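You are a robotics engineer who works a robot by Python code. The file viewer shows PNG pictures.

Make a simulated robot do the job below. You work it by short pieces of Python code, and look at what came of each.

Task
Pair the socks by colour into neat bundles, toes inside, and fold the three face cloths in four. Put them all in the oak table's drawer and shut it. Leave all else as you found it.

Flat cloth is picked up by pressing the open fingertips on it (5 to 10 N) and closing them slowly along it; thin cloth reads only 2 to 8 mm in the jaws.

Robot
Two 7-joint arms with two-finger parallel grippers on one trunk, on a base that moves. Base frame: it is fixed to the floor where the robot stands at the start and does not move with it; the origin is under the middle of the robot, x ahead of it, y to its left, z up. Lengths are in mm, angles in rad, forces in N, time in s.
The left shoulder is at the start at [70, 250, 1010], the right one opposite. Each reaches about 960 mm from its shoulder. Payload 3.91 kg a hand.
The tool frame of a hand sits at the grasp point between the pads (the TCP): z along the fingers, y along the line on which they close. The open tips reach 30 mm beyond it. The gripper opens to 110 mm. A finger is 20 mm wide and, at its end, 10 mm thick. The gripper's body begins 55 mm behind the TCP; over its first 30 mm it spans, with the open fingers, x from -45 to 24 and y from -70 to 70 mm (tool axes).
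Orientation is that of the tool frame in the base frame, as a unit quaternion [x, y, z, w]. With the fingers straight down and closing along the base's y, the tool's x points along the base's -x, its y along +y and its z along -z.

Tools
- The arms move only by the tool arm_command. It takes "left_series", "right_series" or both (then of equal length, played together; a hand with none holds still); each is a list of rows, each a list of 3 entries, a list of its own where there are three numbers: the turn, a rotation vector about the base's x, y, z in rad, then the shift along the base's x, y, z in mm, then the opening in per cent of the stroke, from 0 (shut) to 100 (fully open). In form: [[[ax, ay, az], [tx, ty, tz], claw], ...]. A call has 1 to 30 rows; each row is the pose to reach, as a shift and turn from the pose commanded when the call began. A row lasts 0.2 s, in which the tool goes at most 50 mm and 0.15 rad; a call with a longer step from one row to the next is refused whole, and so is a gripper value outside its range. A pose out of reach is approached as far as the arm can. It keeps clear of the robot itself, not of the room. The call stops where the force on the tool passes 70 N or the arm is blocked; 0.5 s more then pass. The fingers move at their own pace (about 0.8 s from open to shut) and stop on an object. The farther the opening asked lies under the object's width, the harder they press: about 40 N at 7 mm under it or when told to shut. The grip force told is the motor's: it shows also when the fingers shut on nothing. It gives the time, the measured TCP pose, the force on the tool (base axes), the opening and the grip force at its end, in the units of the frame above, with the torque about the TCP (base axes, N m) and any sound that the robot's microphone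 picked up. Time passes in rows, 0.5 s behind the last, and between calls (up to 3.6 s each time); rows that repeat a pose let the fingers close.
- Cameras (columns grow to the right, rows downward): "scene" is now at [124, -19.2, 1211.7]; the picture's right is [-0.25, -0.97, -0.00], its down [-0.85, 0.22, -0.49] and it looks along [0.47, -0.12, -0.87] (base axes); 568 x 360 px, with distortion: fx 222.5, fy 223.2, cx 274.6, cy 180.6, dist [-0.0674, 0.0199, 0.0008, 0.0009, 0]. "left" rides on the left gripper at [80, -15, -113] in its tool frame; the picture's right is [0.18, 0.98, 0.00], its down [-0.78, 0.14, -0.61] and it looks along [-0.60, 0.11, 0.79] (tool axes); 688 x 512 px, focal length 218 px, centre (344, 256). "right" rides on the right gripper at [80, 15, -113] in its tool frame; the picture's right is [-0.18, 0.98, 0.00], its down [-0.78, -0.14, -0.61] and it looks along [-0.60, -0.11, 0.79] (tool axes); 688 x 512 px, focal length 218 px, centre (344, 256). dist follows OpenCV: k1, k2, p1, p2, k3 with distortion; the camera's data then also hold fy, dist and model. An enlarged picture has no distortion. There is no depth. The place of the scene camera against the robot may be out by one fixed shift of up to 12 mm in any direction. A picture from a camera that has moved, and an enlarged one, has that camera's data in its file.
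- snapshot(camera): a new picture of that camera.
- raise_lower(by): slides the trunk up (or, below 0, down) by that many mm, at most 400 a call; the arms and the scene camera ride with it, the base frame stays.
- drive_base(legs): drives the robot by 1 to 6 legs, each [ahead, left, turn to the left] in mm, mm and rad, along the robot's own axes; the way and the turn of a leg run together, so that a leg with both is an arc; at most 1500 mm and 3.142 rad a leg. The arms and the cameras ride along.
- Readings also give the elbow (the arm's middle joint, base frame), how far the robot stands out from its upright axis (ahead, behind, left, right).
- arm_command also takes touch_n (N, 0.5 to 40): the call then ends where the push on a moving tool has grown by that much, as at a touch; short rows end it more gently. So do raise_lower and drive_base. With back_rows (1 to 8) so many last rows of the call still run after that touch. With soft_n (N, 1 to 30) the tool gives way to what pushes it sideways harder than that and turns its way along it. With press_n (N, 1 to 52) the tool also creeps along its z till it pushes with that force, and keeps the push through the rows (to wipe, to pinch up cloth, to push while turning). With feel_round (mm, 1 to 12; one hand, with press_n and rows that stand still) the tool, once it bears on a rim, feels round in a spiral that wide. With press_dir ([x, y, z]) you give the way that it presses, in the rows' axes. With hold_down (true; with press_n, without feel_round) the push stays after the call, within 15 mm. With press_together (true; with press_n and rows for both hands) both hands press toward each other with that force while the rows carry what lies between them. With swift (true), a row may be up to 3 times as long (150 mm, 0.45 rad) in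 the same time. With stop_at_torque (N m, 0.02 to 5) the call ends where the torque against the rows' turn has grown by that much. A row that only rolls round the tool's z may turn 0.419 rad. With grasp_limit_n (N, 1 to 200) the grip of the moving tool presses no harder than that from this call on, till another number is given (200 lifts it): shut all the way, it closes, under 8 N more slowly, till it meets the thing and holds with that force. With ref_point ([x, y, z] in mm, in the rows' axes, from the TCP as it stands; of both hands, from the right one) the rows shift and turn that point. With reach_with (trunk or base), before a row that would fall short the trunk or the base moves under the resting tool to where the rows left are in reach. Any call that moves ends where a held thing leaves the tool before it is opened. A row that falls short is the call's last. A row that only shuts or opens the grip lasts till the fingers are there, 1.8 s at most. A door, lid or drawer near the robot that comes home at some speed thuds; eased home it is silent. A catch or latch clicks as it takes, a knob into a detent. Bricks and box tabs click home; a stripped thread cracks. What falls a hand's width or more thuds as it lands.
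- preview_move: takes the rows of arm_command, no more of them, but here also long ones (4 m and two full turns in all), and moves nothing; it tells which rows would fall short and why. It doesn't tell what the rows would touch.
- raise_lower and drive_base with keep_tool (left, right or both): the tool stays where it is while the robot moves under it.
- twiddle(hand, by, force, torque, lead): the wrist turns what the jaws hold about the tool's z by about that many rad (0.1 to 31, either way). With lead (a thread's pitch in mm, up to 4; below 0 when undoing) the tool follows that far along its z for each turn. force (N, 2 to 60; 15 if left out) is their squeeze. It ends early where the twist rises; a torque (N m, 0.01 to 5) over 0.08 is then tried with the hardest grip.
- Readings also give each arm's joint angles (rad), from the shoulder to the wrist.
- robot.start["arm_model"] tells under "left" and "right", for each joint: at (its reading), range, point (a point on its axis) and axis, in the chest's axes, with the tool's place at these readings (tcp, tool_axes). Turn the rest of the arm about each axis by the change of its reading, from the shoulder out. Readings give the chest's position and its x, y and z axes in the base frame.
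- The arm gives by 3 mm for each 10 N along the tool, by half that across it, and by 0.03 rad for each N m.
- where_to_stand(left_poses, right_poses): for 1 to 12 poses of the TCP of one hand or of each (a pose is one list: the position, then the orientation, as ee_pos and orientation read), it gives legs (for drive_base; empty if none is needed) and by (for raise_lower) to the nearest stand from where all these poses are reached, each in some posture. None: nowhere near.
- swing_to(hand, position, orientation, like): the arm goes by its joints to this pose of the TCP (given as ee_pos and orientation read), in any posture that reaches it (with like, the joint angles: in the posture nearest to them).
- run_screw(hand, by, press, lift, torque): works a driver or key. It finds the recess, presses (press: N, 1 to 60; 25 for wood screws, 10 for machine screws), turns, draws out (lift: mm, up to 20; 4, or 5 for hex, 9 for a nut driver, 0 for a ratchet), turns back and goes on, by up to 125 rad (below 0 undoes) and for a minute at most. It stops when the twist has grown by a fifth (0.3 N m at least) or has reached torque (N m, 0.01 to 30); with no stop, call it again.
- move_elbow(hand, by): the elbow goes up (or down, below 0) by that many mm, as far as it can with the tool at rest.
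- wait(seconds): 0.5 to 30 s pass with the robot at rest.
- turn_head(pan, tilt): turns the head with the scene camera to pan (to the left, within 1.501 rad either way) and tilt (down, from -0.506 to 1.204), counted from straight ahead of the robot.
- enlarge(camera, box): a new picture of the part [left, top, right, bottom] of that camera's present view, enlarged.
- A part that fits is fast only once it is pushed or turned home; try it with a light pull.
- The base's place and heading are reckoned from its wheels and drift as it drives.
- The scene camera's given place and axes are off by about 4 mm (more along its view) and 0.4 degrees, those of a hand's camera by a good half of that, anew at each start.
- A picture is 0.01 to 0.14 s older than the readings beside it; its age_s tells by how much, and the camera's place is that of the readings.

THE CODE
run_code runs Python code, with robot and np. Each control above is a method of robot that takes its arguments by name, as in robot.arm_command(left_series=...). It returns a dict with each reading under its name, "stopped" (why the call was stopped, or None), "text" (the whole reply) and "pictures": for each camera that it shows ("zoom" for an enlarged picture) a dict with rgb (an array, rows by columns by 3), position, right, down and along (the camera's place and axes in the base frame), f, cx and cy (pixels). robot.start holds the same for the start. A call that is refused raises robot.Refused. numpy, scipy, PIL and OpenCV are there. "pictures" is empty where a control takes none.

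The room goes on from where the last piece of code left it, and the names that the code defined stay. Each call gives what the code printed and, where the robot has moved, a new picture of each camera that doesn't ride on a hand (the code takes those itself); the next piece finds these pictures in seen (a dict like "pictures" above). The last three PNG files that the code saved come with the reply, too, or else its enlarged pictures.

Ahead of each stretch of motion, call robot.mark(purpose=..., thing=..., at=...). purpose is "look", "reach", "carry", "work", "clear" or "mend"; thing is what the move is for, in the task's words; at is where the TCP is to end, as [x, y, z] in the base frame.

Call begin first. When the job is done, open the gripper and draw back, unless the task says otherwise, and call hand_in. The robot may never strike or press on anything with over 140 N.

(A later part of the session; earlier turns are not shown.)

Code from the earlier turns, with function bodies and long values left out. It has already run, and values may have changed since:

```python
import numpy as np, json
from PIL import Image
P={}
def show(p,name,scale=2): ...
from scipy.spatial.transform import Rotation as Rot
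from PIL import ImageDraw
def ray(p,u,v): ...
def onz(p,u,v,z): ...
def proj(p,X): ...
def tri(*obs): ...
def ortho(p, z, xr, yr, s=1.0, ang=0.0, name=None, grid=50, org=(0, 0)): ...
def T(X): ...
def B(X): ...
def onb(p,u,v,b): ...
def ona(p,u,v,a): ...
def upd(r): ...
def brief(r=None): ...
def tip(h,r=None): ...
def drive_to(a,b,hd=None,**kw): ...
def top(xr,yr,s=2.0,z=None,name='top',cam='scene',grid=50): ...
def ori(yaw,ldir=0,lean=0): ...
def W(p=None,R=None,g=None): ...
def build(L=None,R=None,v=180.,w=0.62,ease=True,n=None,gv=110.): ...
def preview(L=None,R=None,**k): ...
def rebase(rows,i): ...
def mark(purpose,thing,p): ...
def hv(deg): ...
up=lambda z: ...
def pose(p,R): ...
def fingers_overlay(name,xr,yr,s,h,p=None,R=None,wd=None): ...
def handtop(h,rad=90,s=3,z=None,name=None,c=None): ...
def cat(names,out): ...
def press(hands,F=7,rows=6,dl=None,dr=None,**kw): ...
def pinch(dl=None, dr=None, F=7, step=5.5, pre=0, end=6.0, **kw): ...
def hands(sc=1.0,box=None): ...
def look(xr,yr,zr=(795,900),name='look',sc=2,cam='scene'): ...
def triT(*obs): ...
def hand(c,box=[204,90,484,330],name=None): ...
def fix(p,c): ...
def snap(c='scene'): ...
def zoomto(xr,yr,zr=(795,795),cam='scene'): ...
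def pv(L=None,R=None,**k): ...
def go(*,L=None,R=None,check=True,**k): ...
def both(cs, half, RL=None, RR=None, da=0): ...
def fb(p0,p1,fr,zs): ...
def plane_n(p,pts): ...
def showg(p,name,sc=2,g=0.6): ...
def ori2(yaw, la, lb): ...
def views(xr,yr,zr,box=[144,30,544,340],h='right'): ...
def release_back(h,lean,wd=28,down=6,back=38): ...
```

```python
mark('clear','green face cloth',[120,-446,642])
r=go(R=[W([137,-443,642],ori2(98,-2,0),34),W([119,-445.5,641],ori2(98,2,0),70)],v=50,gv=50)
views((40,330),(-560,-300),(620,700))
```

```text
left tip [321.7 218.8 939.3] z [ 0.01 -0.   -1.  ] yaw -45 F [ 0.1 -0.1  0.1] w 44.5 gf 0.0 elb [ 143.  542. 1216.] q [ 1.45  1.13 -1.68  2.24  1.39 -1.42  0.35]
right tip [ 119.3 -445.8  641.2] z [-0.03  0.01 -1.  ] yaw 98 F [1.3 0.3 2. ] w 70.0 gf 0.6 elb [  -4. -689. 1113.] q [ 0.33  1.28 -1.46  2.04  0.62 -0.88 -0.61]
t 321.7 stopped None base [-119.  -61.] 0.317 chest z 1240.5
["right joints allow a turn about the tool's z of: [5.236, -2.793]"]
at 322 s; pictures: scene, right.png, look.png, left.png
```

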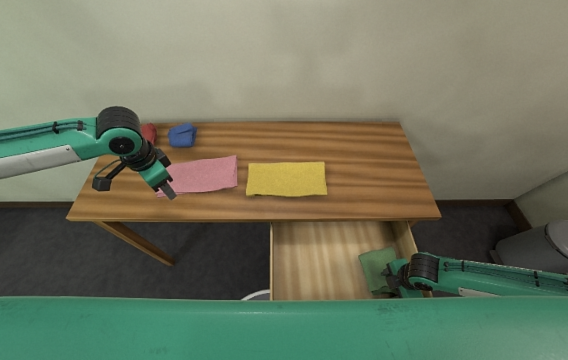

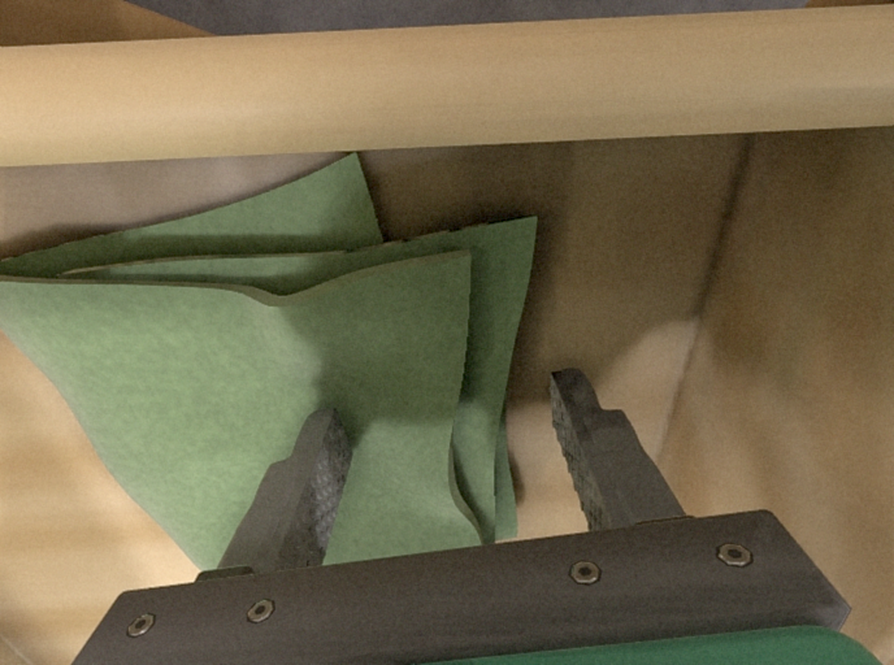

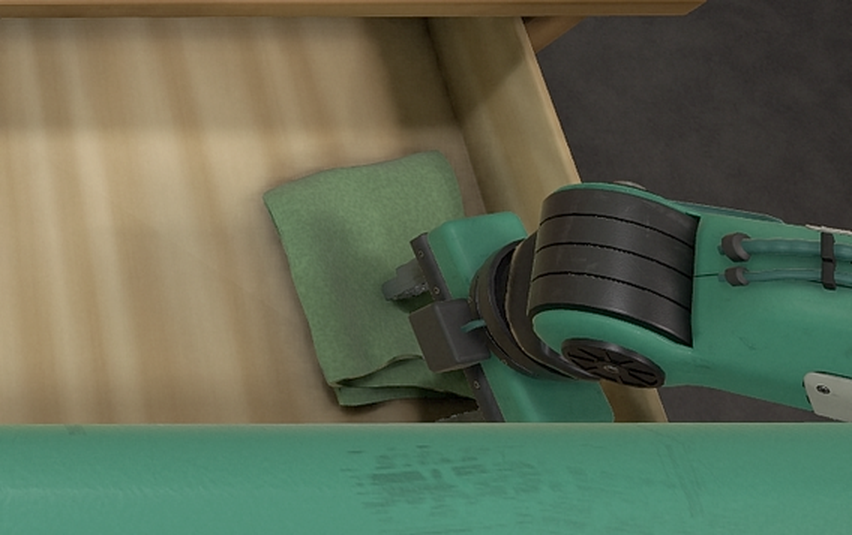

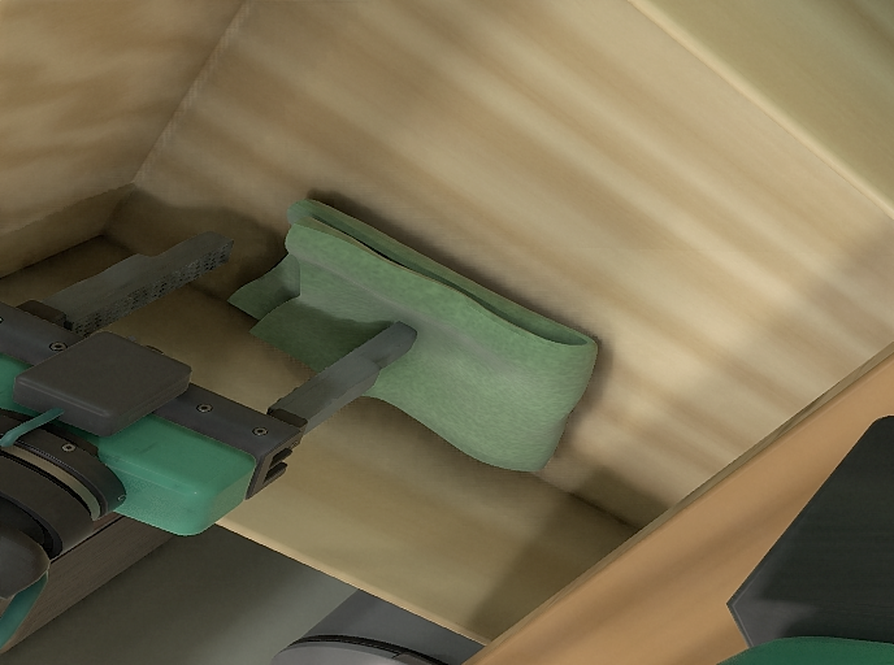

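```python
q=P['right']
for nm,(u,v),zs in (('bottom',(357,153),(628,632)),('mid',(537,217),(634,642,650)),('top',(470,253),(638,646,654))):
    print(nm,[T(onz(q,u/1.3,v/1.3,z)).round() for z in zs])
ql=P['left']
print('mid tri',triT((q,537/1.3,217/1.3),(ql,229/1.3,301/1.3)))
print('top tri',triT((q,470/1.3,253/1.3),(ql,251/1.3,333/1.3)))
q2=top((40,300),(-560,-320),3,634,'ht',cam='right',grid=20)
q3=top((40,300),(-560,-320),3,638,'ts',cam='scene',grid=20)
q4=top((40,300),(-560,-320),3,638,'tl',cam='left',grid=20)
```

```text
bottom [array([ 142., -521.,  628.]), array([ 141., -521.,  632.])]
mid [array([  92., -505.,  634.]), array([  94., -506.,  642.]), array([  95., -507.,  650.])]
top [array([ 112., -497.,  638.]), array([ 112., -499.,  646.]), array([ 113., -501.,  654.])]
mid tri (array([  91. , -503.9,  627.6]), [0.3, 0.3])
top tri (array([ 111.1, -497.8,  641.2]), [0.9, 0.9])
at 322 s; pictures: ht.png, ts.png, tl.png
```

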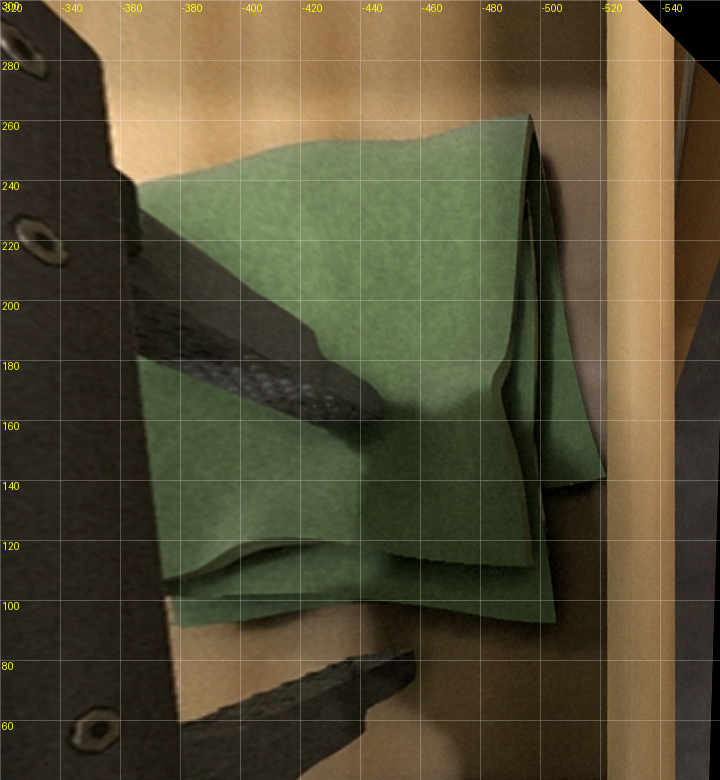

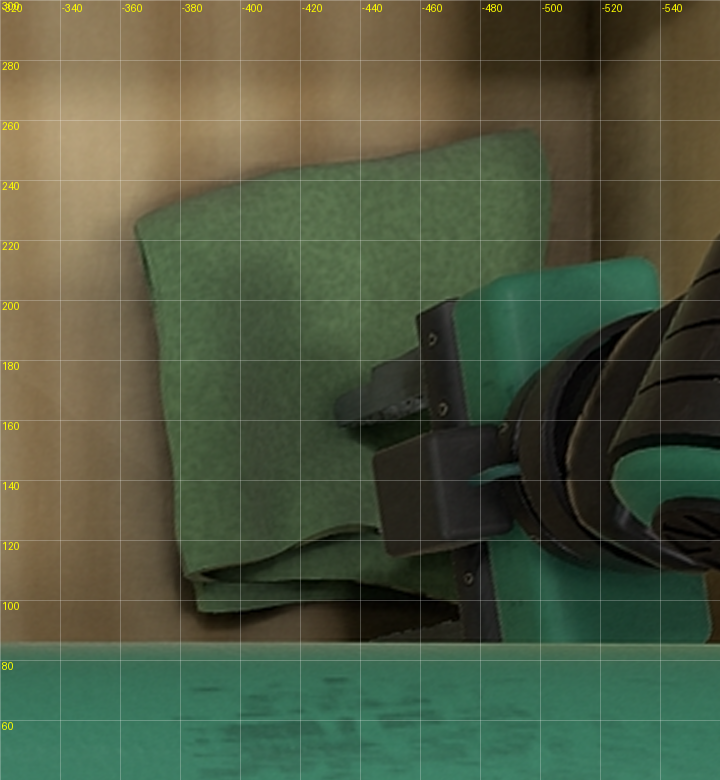

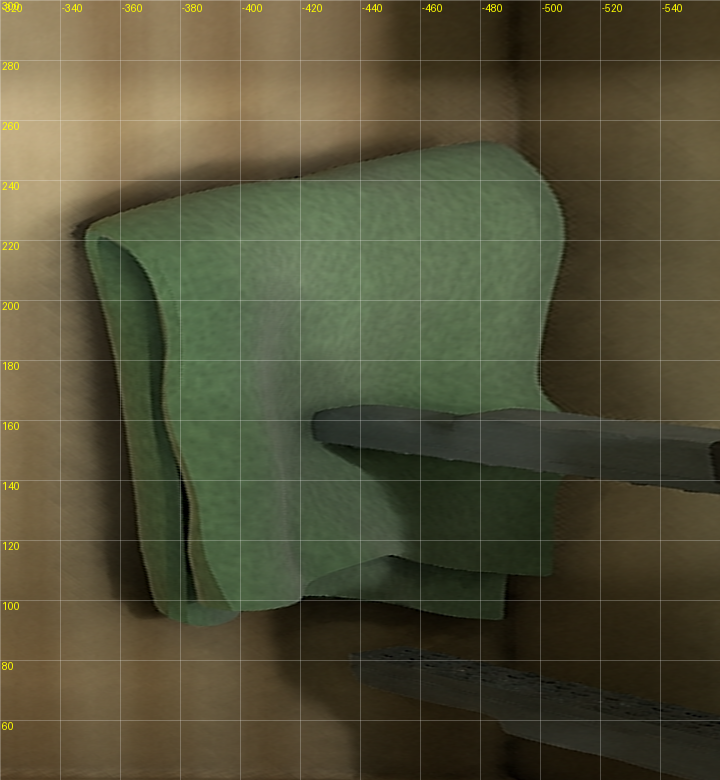

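```python
P['l']=snap('left'); 
q=zoomto((-20,200),(-560,-330),(620,820),cam='left'); P['lz']=q; showg(q,'lz',1.3,0.7)
P['r']=snap('right'); showg(P['r'],'r',1.6,0.7)
def drawline(name,p,sc,segs,col=(255,0,0)):
    I=Image.open(name+'.png'); d=ImageDraw.Draw(I)
    for s0,s1 in segs:
        X=np.linspace(s0,s1,20); uv=proj(p,B(X))*sc
        d.line([tuple(x) for x in uv],fill=col,width=1)
    I.save(name+'.png')
segs=[([38,-521,626],[38,-300,626]),([38,-521,735],[38,-300,735]),([38,-521,772],[38,-300,772]),([38,-521,626],[38,-521,735]),([38,-521,735],[250,-521,735]),([38,-521,626],[250,-521,626])]
drawline('lz',q,1.3,segs); drawline('r',P['r'],1.6,segs)
```

```text
at 322 s; pictures: lz.png, r.png
```

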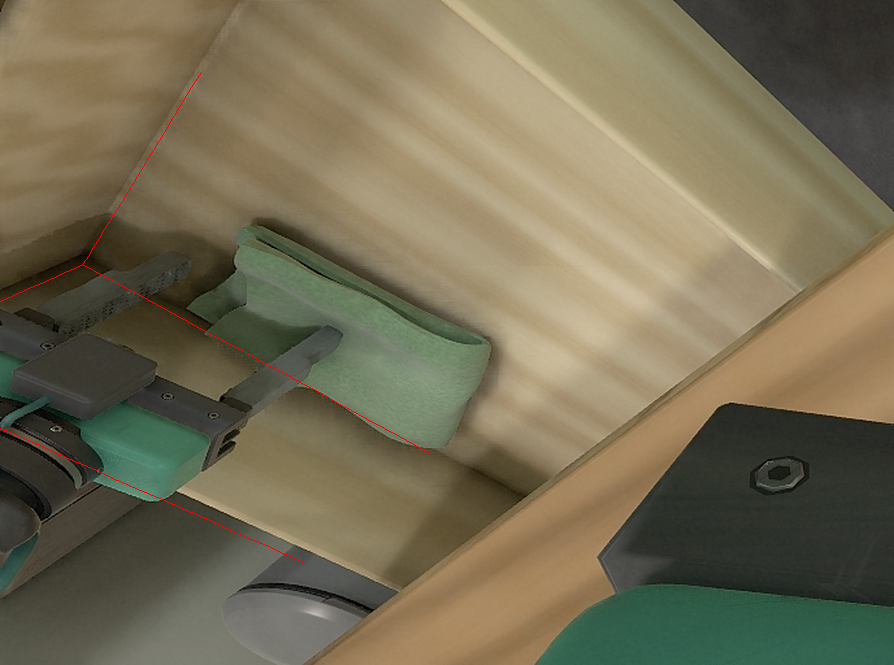

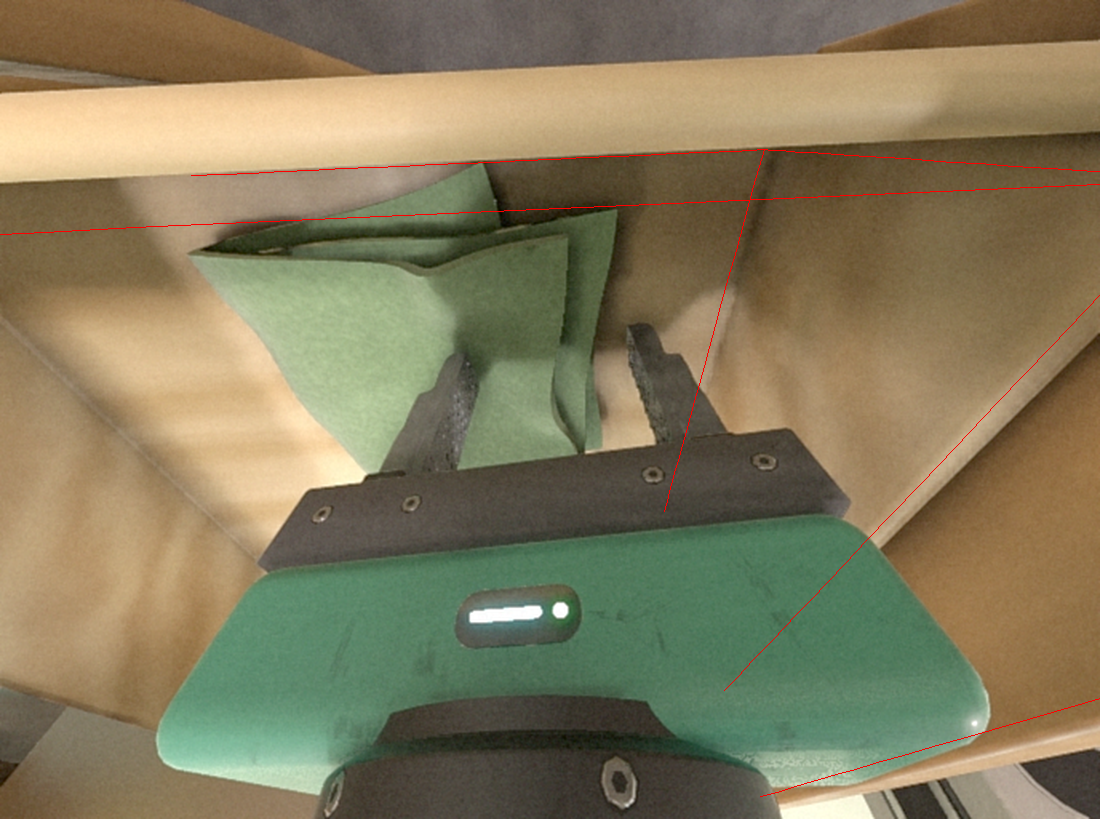

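```python
from scipy.spatial.transform import Slerp
def orip(yaw,lean_y,pitch):
    # closing axis azimuth from yaw; lean_y: body toward the 'far' finger (+) ; pitch: body toward the left of that direction
    t=np.radians(yaw-90); d=np.array([np.cos(t),np.sin(t),0]); n=np.array([-d[1],d[0],0])
    Rr=Rot.from_rotvec(np.radians(lean_y)*n)*Rot.from_rotvec(-np.radians(pitch)*d)*ori(yaw)
    return Rr,d,n
def bodypts(p,R):
    pts=[[x,y,z] for x in (-24,24) for y in (-70,70) for z in np.linspace(-132,-85,8)]
    pts+=[[x,y,z] for x in (-48,) for y in (-25,25) for z in np.linspace(-132,-85,4)]
    pts+=[[x,y,z] for x in (60,105) for y in (-10,40) for z in (-135,-165)]
    return np.array(p)+R.apply(pts)
def clear_dr(p,R):
    X=bodypts(p,R); lo=X[X[:,2]<738]; mid=X[X[:,2]<775]
    f=min(lo[:,0].min()-38 if len(lo) else 99, mid[:,0].min()-28 if len(mid) else 99)
    s=lo[:,1].min()+521 if len(lo) else 99; l=-62-lo[:,1].max() if len(lo) else 99
    return round(f,1),round(s,1),round(l,1)
Rp,dd,nn=orip(58,-9,20)
print(Rp.as_matrix().round(2),dd,nn)
cfar=np.array([135,-484,636.])
# tool-frame position of the far finger's low inner corner
def low_corner(R,g,d):
    ys=np.sign(R.apply([0,1,0])@d); xs=-np.sign(R.apply([1,0,0])[2])
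    return R.apply([xs*10,ys*g/2,0]),R.apply([xs*10,-ys*g/2,0])
cf,cn=low_corner(Rp,50,dd); pp=cfar-cf; print('tip',pp.round(1),'near corner',(pp+cn).round(1),clear_dr(pp,Rp))
p0,R0_=tip('right')
sl=Slerp([0,1],Rot.concatenate([R0_,Rp]))
for s in np.linspace(0,1,6):
    p=np.array([121,-446,656])*(1-s)+(pp+[3,0,18])*s; print(round(s,1),p.round(),clear_dr(p,sl(s)))
print(pv(R=[W([122,-446,656],R0_,66),W(pp+[3,0,18],Rp,50),W(pp+[0,0,3],Rp,50)]))
```

```text
[[-0.54 -0.84 -0.06]
 [-0.77  0.52 -0.37]
 [ 0.34 -0.16 -0.93]] [ 0.8480481  -0.52991926  0.        ] [0.52991926 0.8480481  0.        ]
tip [ 108.6 -478.6  635.5] near corner [  93.1 -457.8  628.2] (np.float64(3.8), np.float64(18.6), np.float64(315.4))
0.0 [ 121. -446.  656.] (np.float64(22.7), 99, 99)
0.2 [ 119. -453.  655.] (np.float64(22.1), np.float64(98.3), np.float64(336.5))
0.4 [ 117. -459.  655.] (np.float64(14.0), np.float64(88.0), np.float64(333.8))
0.6 [ 115. -466.  654.] (np.float64(14.4), np.float64(77.3), np.float64(332.6))
0.8 [ 114. -472.  654.] (np.float64(4.4), np.float64(66.4), np.float64(328.3))
1.0 [ 112. -479.  653.] (np.float64(6.8), np.float64(55.5), np.float64(322.8))
every row is in reach
at 322 s; pictures: scene
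```

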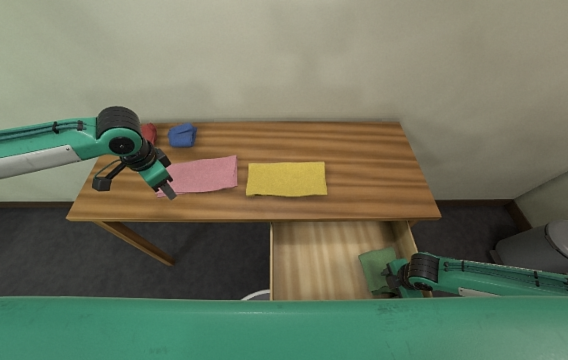

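```python
mark('mend','green face cloth',pp)
r=go(R=[W([122,-446,656],R0_,66),W(pp+[4,0,19],Rp,50),W(pp+[1,0,4],Rp,50)],v=70,gv=60)
views((40,330),(-560,-300),(620,700))
```

```text
left tip [321.7 218.8 939.4] z [ 0.01 -0.   -1.  ] yaw -45 F [-0.  -0.1  0. ] w 44.5 gf 0.1 elb [ 143.  541. 1215.] q [ 1.45  1.13 -1.68  2.24  1.39 -1.43  0.35]
right tip [ 109.2 -477.9  639.4] z [-0.07 -0.37 -0.93] yaw 58 F [-0.1  0.   0.7] w 50.0 gf 0.2 elb [-1.000e+00 -6.680e+02  1.065e+03] q [ 0.25  1.15 -1.38  2.04  0.43 -1.35  0.23]
t 324.9 stopped None base [-119.  -61.] 0.317 chest z 1239.5
["right joints allow a turn about the tool's z of: [4.363, -3.665]"]
at 325 s; pictures: scene, right.png, look.png, left.png
```

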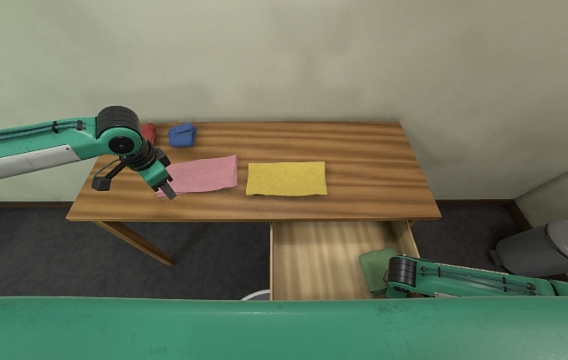

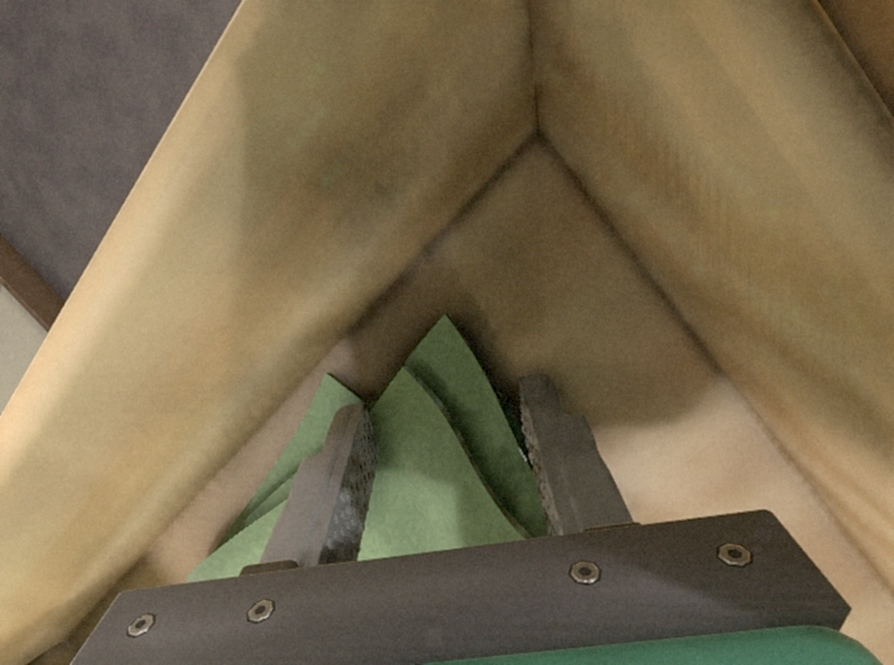

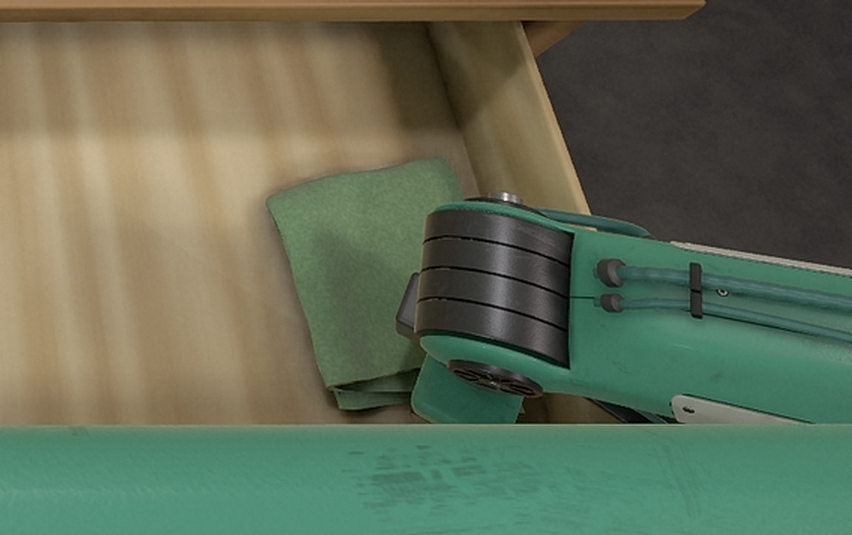

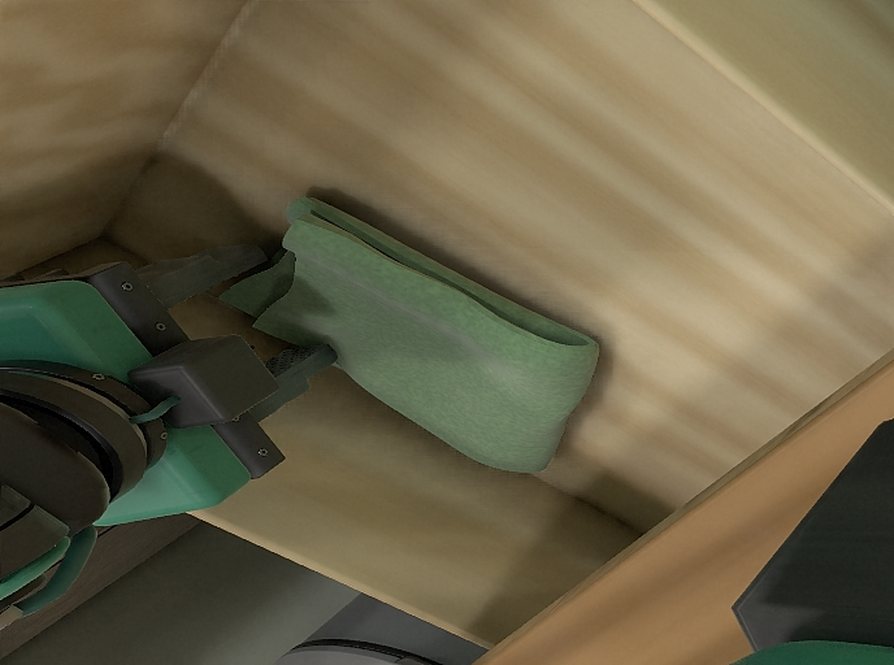

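```python
q=P['right']
print('wall corner',T(onz(q,538/1.3,130/1.3,626)).round(), 'side',T(onz(q,350/1.3,330/1.3,626)).round(),'front',T(onz(q,720/1.3,372/1.3,626)).round())
print('L4',T(onz(q,329/1.3,374/1.3,628)).round(),'L2',T(onz(q,445/1.3,316/1.3,630)).round(),'L1',T(onz(q,405/1.3,366/1.3,640)).round())
handtop('right',70,5,630,c=[120,-480,0])
```

```text
wall corner [  34. -526.  626.] side [ 121. -526.  626.] front [  34. -431.  626.]
L4 [ 138. -520.  628.] L2 [  90. -505.  630.] L1 [ 110. -501.  640.]
at 325 s; pictures: ht_right.png
```

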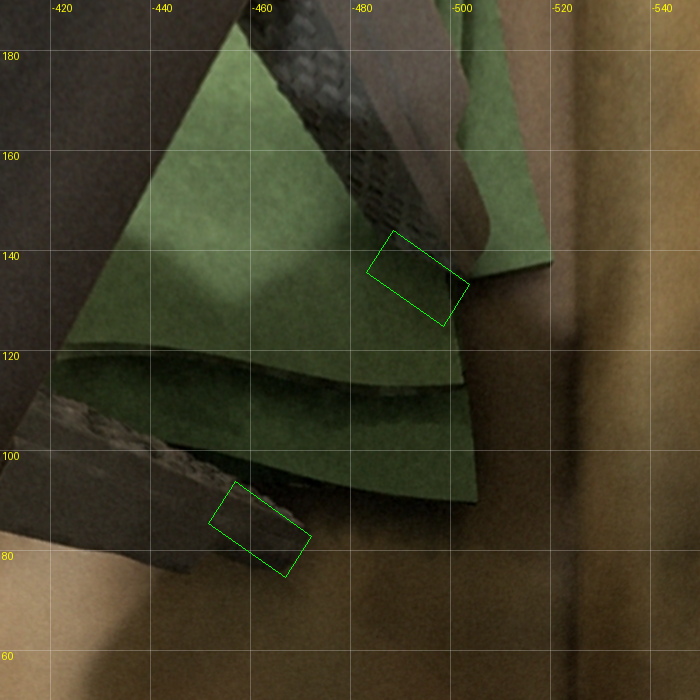

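```python
r=press(('right',),7,4,press_dir=[0,0,-1])
r=pinch(None,dd,F=7,press_dir=[0,0,-1])
views((40,330),(-560,-300),(620,700))
```

```text
left tip [321.7 219.2 939.2] z [ 0.01 -0.   -1.  ] yaw -45 F [ 0.1 -0.   0.1] w 44.5 gf 0.1 elb [ 143.  541. 1215.] q [ 1.45  1.13 -1.68  2.24  1.39 -1.43  0.35]
right tip [ 109.5 -477.9  636.8] z [-0.07 -0.37 -0.93] yaw 58 F [0.  0.3 5.7] w 50.0 gf 0.1 elb [-1.000e+00 -6.670e+02  1.064e+03] q [ 0.25  1.15 -1.39  2.03  0.43 -1.35  0.23]
t 326.0 stopped None base [-119.  -61.] 0.317 chest z 1239.5
["right joints allow a turn about the tool's z of: [4.363, -3.665]"]
left tip [321.4 219.2 939.3] z [ 0.01 -0.   -1.  ] yaw -45 F [-0.1 -0.1  0. ] w 44.5 gf 0.1 elb [ 143.  541. 1215.] q [ 1.45  1.13 -1.68  2.24  1.39 -1.43  0.35]
right tip [ 126.4 -489.3  638.8] z [-0.06 -0.37 -0.93] yaw 58 F [-2.6  1.1  7.6] w 8.2 gf 38.5 elb [   3. -669. 1068.] q [ 0.27  1.16 -1.37  2.    0.46 -1.33  0.18]
t 328.2 stopped None base [-119.  -61.] 0.317 chest z 1239.6
["right joints allow a turn about the tool's z of: [4.363, -3.665]"]
at 328 s; pictures: scene, right.png, look.png, left.png
```

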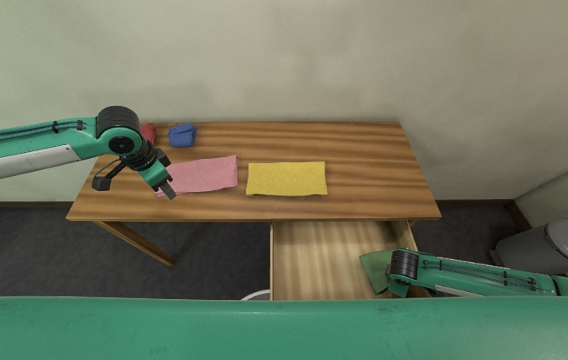

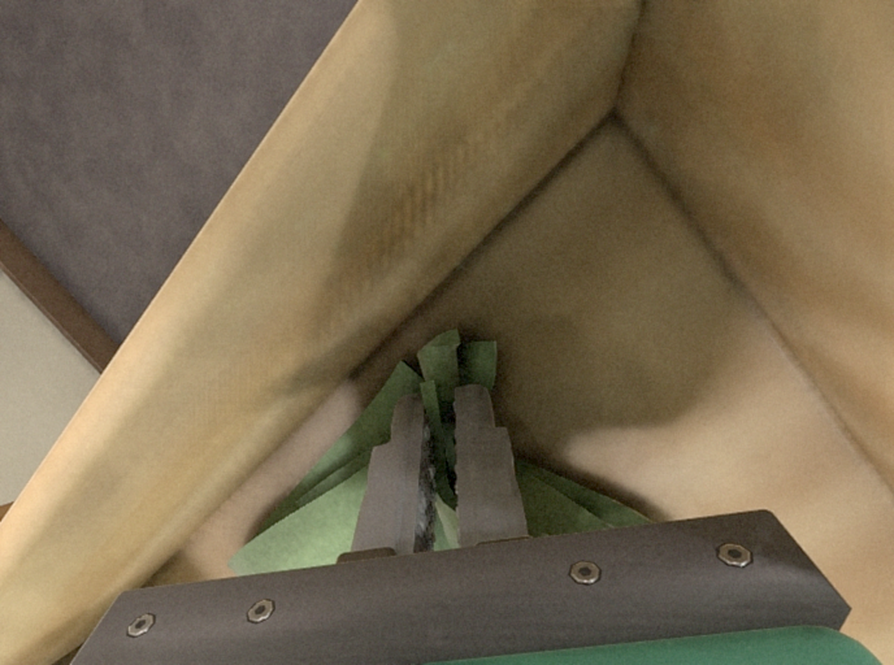

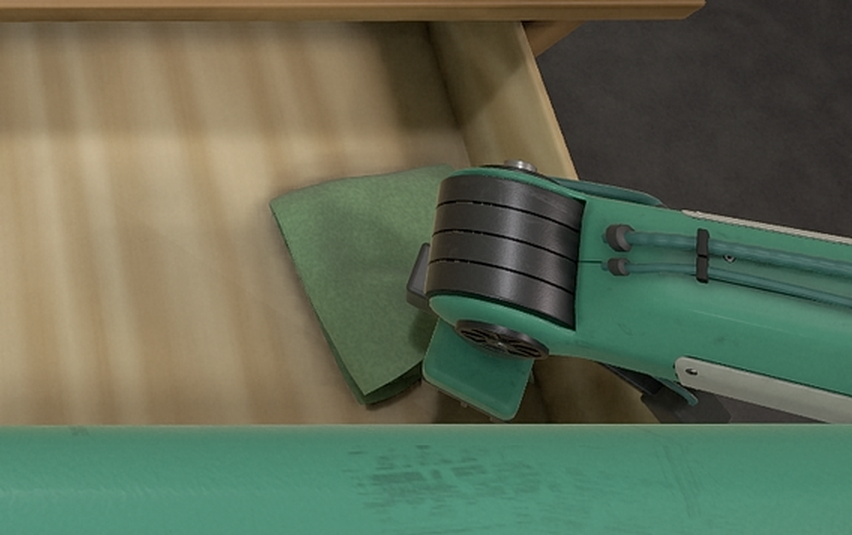

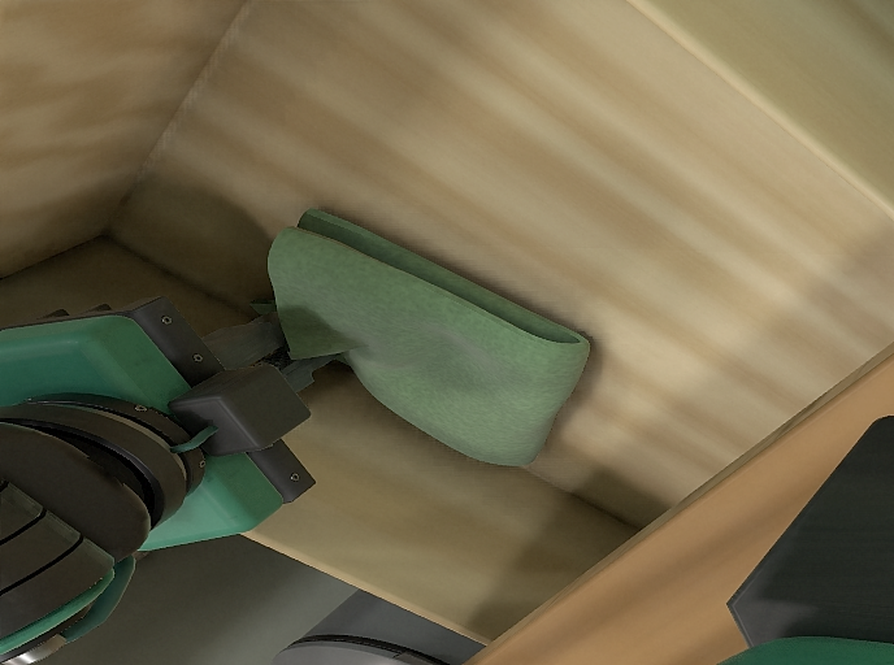

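```python
P['right']=robot.enlarge(camera='right',box=[280,150,420,290])['pictures']['zoom']; showg(P['right'],'right',1.3,0.55)
q3=top((40,300),(-560,-320),3,638,'ts',cam='scene',grid=20)
q=zoomto((70,190),(-540,-420),(620,680),cam='left'); showg(q,'lz',1.3,0.55)
```

```text
at 328 s; pictures: right.png, ts.png, lz.png
```

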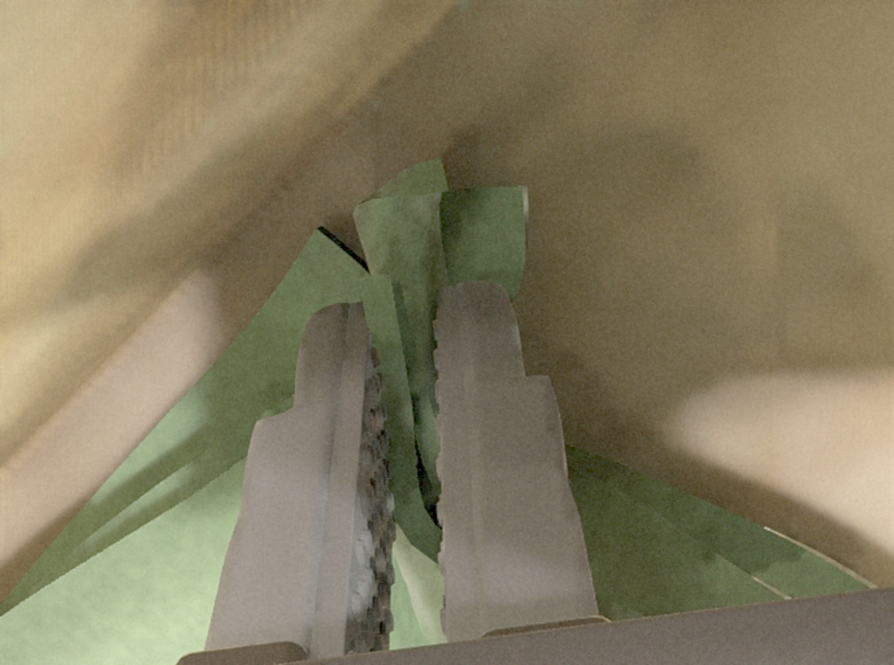

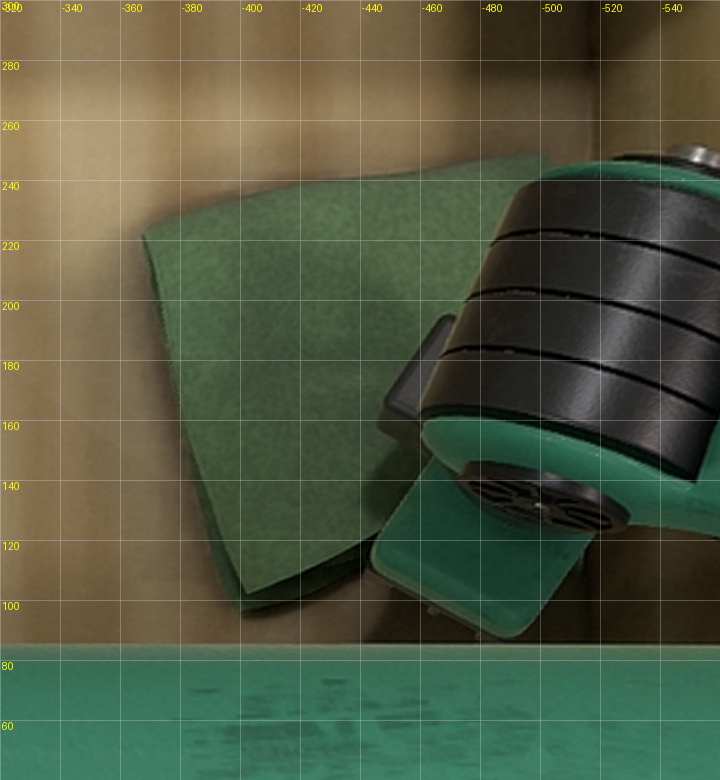

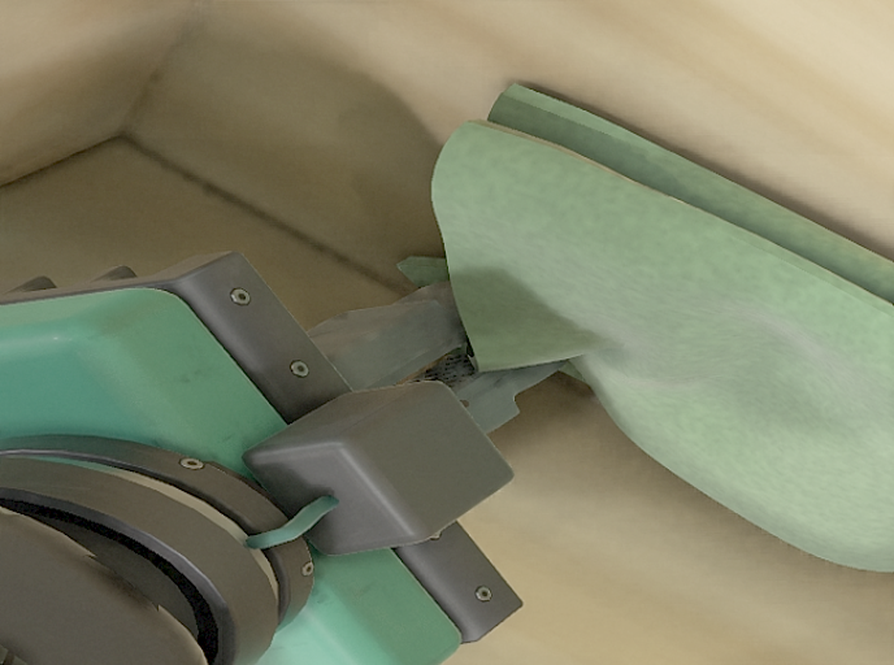

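```python
apex=np.array([222,-367.])
def cp(r,az,z): return [apex[0]-r*np.cos(np.radians(az)),apex[1]-r*np.sin(np.radians(az)),z]
path=[W(cp(152,53,660),orip(59,-9,20)[0]),W(cp(143,60,688),orip(65,-12,18)[0]),W(cp(134,68,706),orip(72,-14,16)[0])]
for p,R_,_ in path: print(p.round(),clear_dr(p,R_))
mark('mend','green face cloth',cp(152,63,641))
r=go(R=path,v=70)
views((40,330),(-560,-300),(620,700))
```

```text
[ 131. -488.  660.] (np.float64(24.8), np.float64(80.9), np.float64(335.8))
[ 150. -491.  688.] (np.float64(44.6), 99, 99)
[ 172. -491.  706.] (np.float64(59.0), 99, 99)
left tip [321.7 218.5 939.5] z [ 0.01 -0.   -1.  ] yaw -45 F [-0.2  0.1  0. ] w 44.5 gf 0.1 elb [ 143.  541. 1215.] q [ 1.45  1.13 -1.68  2.24  1.39 -1.43  0.35]
right tip [ 173.  -492.4  703.5] z [ 0.14 -0.33 -0.93] yaw 72 F [ 0.   0.1 -1.4] w 8.0 gf 37.9 elb [  -4. -689. 1118.] q [ 0.32  1.29 -1.35  2.17  0.36 -1.28  0.02]
t 330.2 stopped None base [-119.  -61.] 0.317 chest z 1239.5
["right joints allow a turn about the tool's z of: [4.712, -3.142]"]
at 330 s; pictures: scene, right.png, look.png, left.png
```

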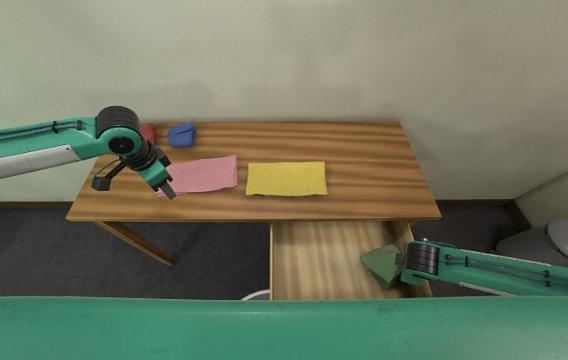

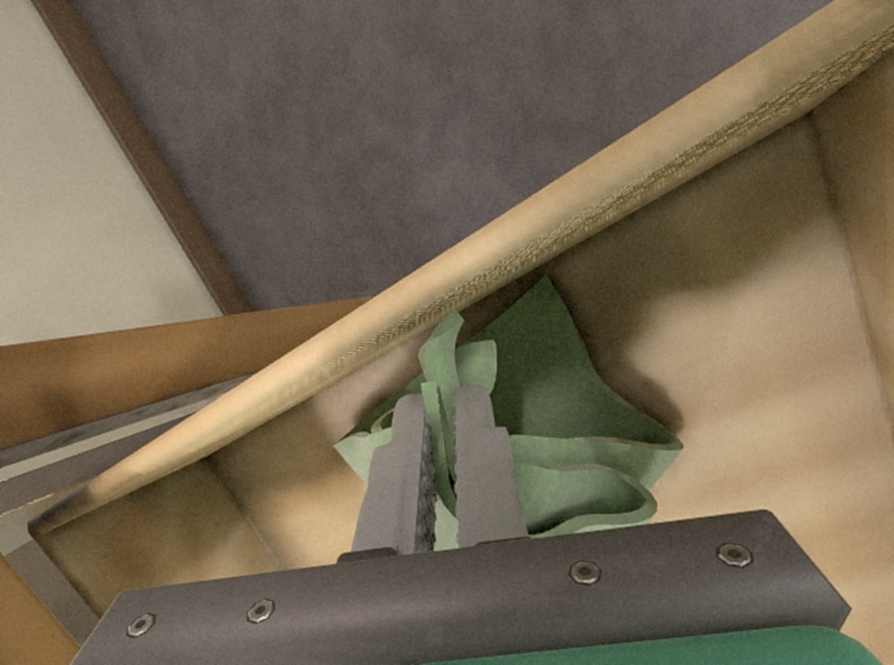

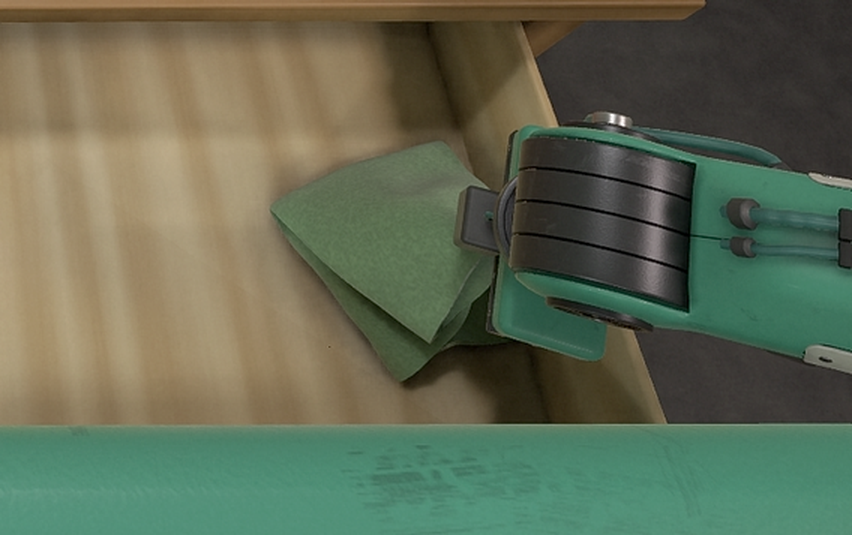

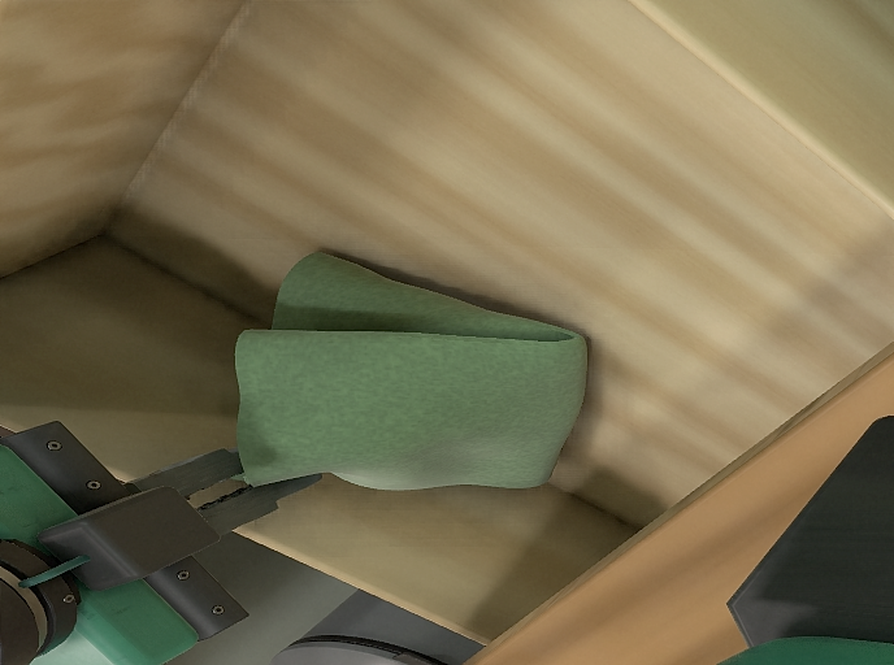

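```python
q=P['right']; print('L4',T(onz(q,546/1.3,277/1.3,628)).round())
path=[W(cp(144,66,680),orip(71,-12,17)[0]),W(cp(150,63.5,656),orip(69,-9,18)[0]),W(cp(152,62,643),orip(68,-7,18)[0])]
for p,R_,_ in path: print(p.round(),clear_dr(p,R_))
r=go(R=path,v=60)
views((40,330),(-560,-300),(620,700))
```

```text
L4 [ 133. -520.  628.]
[ 163. -499.  680.] (np.float64(52.1), 99, 99)
[ 155. -501.  656.] (np.float64(40.9), np.float64(52.7), np.float64(354.2))
[ 151. -501.  643.] (np.float64(39.5), np.float64(42.6), np.float64(349.9))
left tip [321.6 218.9 939.2] z [ 0.01 -0.   -1.  ] yaw -45 F [-0.1  0.   0.1] w 44.5 gf 0.0 elb [ 143.  541. 1215.] q [ 1.45  1.13 -1.68  2.24  1.39 -1.43  0.35]
right tip [ 150.7 -499.8  643.8] z [-0.01 -0.33 -0.95] yaw 68 F [-0.1  1.3  2.2] w 8.0 gf 37.9 elb [   2. -677. 1084.] q [ 0.3   1.2  -1.36  2.    0.47 -1.24 -0.02]
t 332.2 stopped None base [-119.  -61.] 0.317 chest z 1239.5
["right joints allow a turn about the tool's z of: [4.538, -3.142]"]
at 335 s; pictures: scene, right.png, look.png, left.png
```

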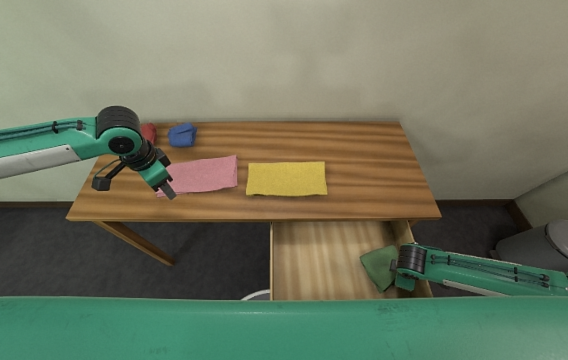

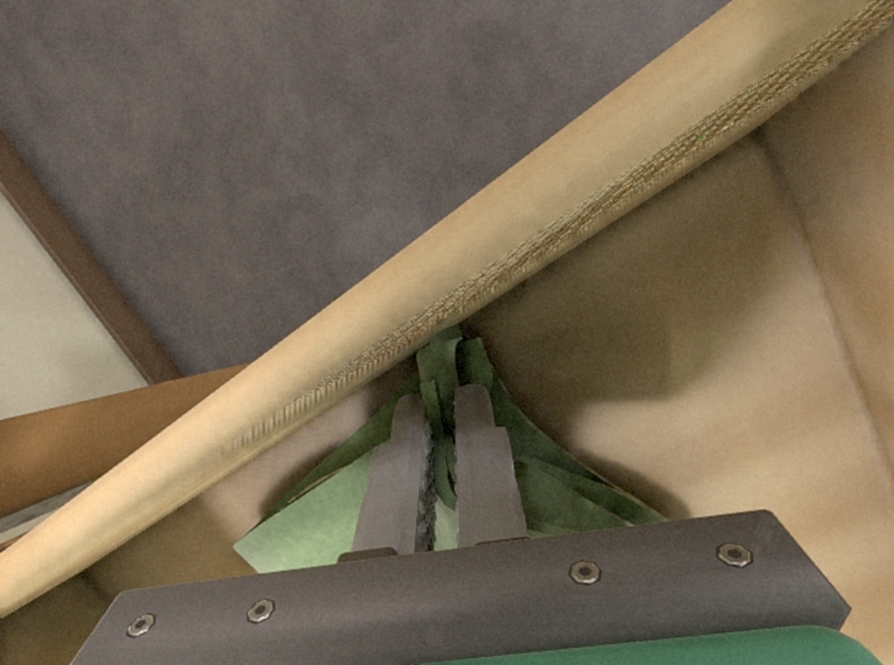

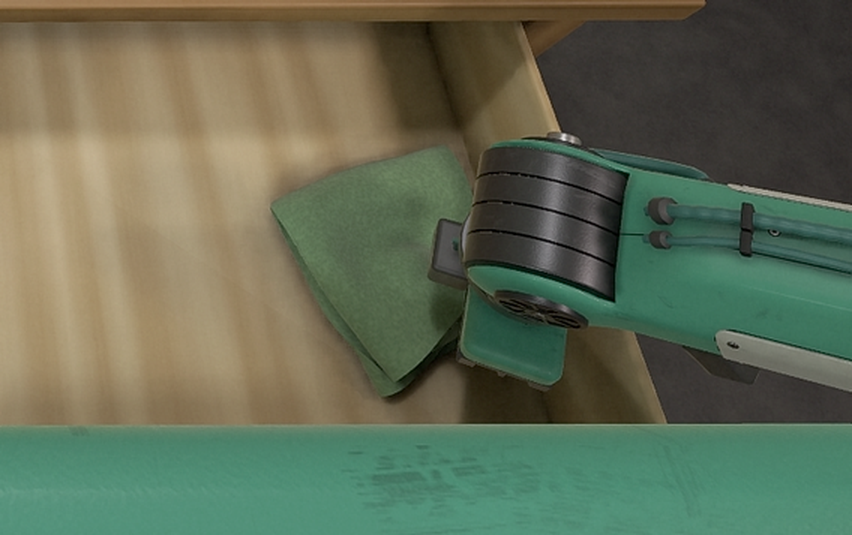

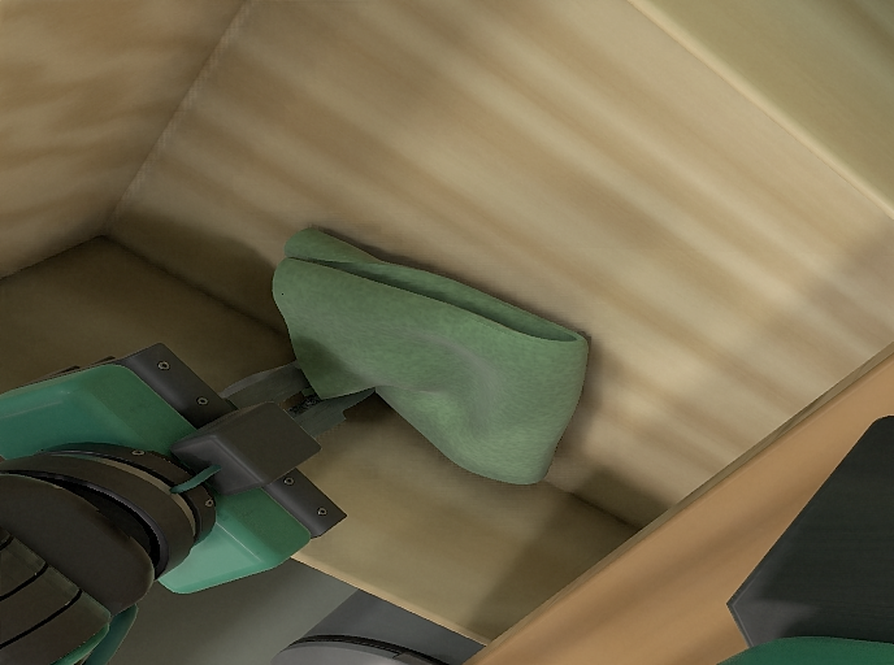

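```python
R2,d2,n2=orip(68,0,18); pc=np.array([150.7,-500.5,643])
path=[W(pc-d2*8+[0,0,-.5],orip(68,-3,18)[0],24),W(pc-d2*27+[0,0,-1.5],R2,62)]
for p,R_,_ in path: print(p.round(),clear_dr(p,R_))
mark('clear','green face cloth',path[-1][0])
r=go(R=path,v=40,gv=45)
views((40,330),(-560,-300),(620,700))
```

```text
[ 143. -498.  642.] (np.float64(37.5), np.float64(2.2), np.float64(348.6))
[ 126. -490.  642.] (np.float64(24.1), np.float64(7.6), np.float64(343.4))
left tip [321.7 218.7 939.3] z [ 0.01 -0.   -1.  ] yaw -45 F [-0.2  0.2  0.1] w 44.5 gf 0.1 elb [ 143.  541. 1215.] q [ 1.45  1.13 -1.68  2.24  1.39 -1.43  0.35]
right tip [ 126.1 -491.6  641. ] z [-0.11 -0.29 -0.95] yaw 68 F [ 1.1 -0.4  3.3] w 62.6 gf 0.3 elb [   3. -676. 1083.] q [ 0.3   1.2  -1.36  2.    0.58 -1.25 -0.09]
t 337.1 stopped None base [-119.  -61.] 0.317 chest z 1239.5
["right joints allow a turn about the tool's z of: [4.538, -3.142]"]
at 337 s; pictures: scene, right.png, look.png, left.png
```

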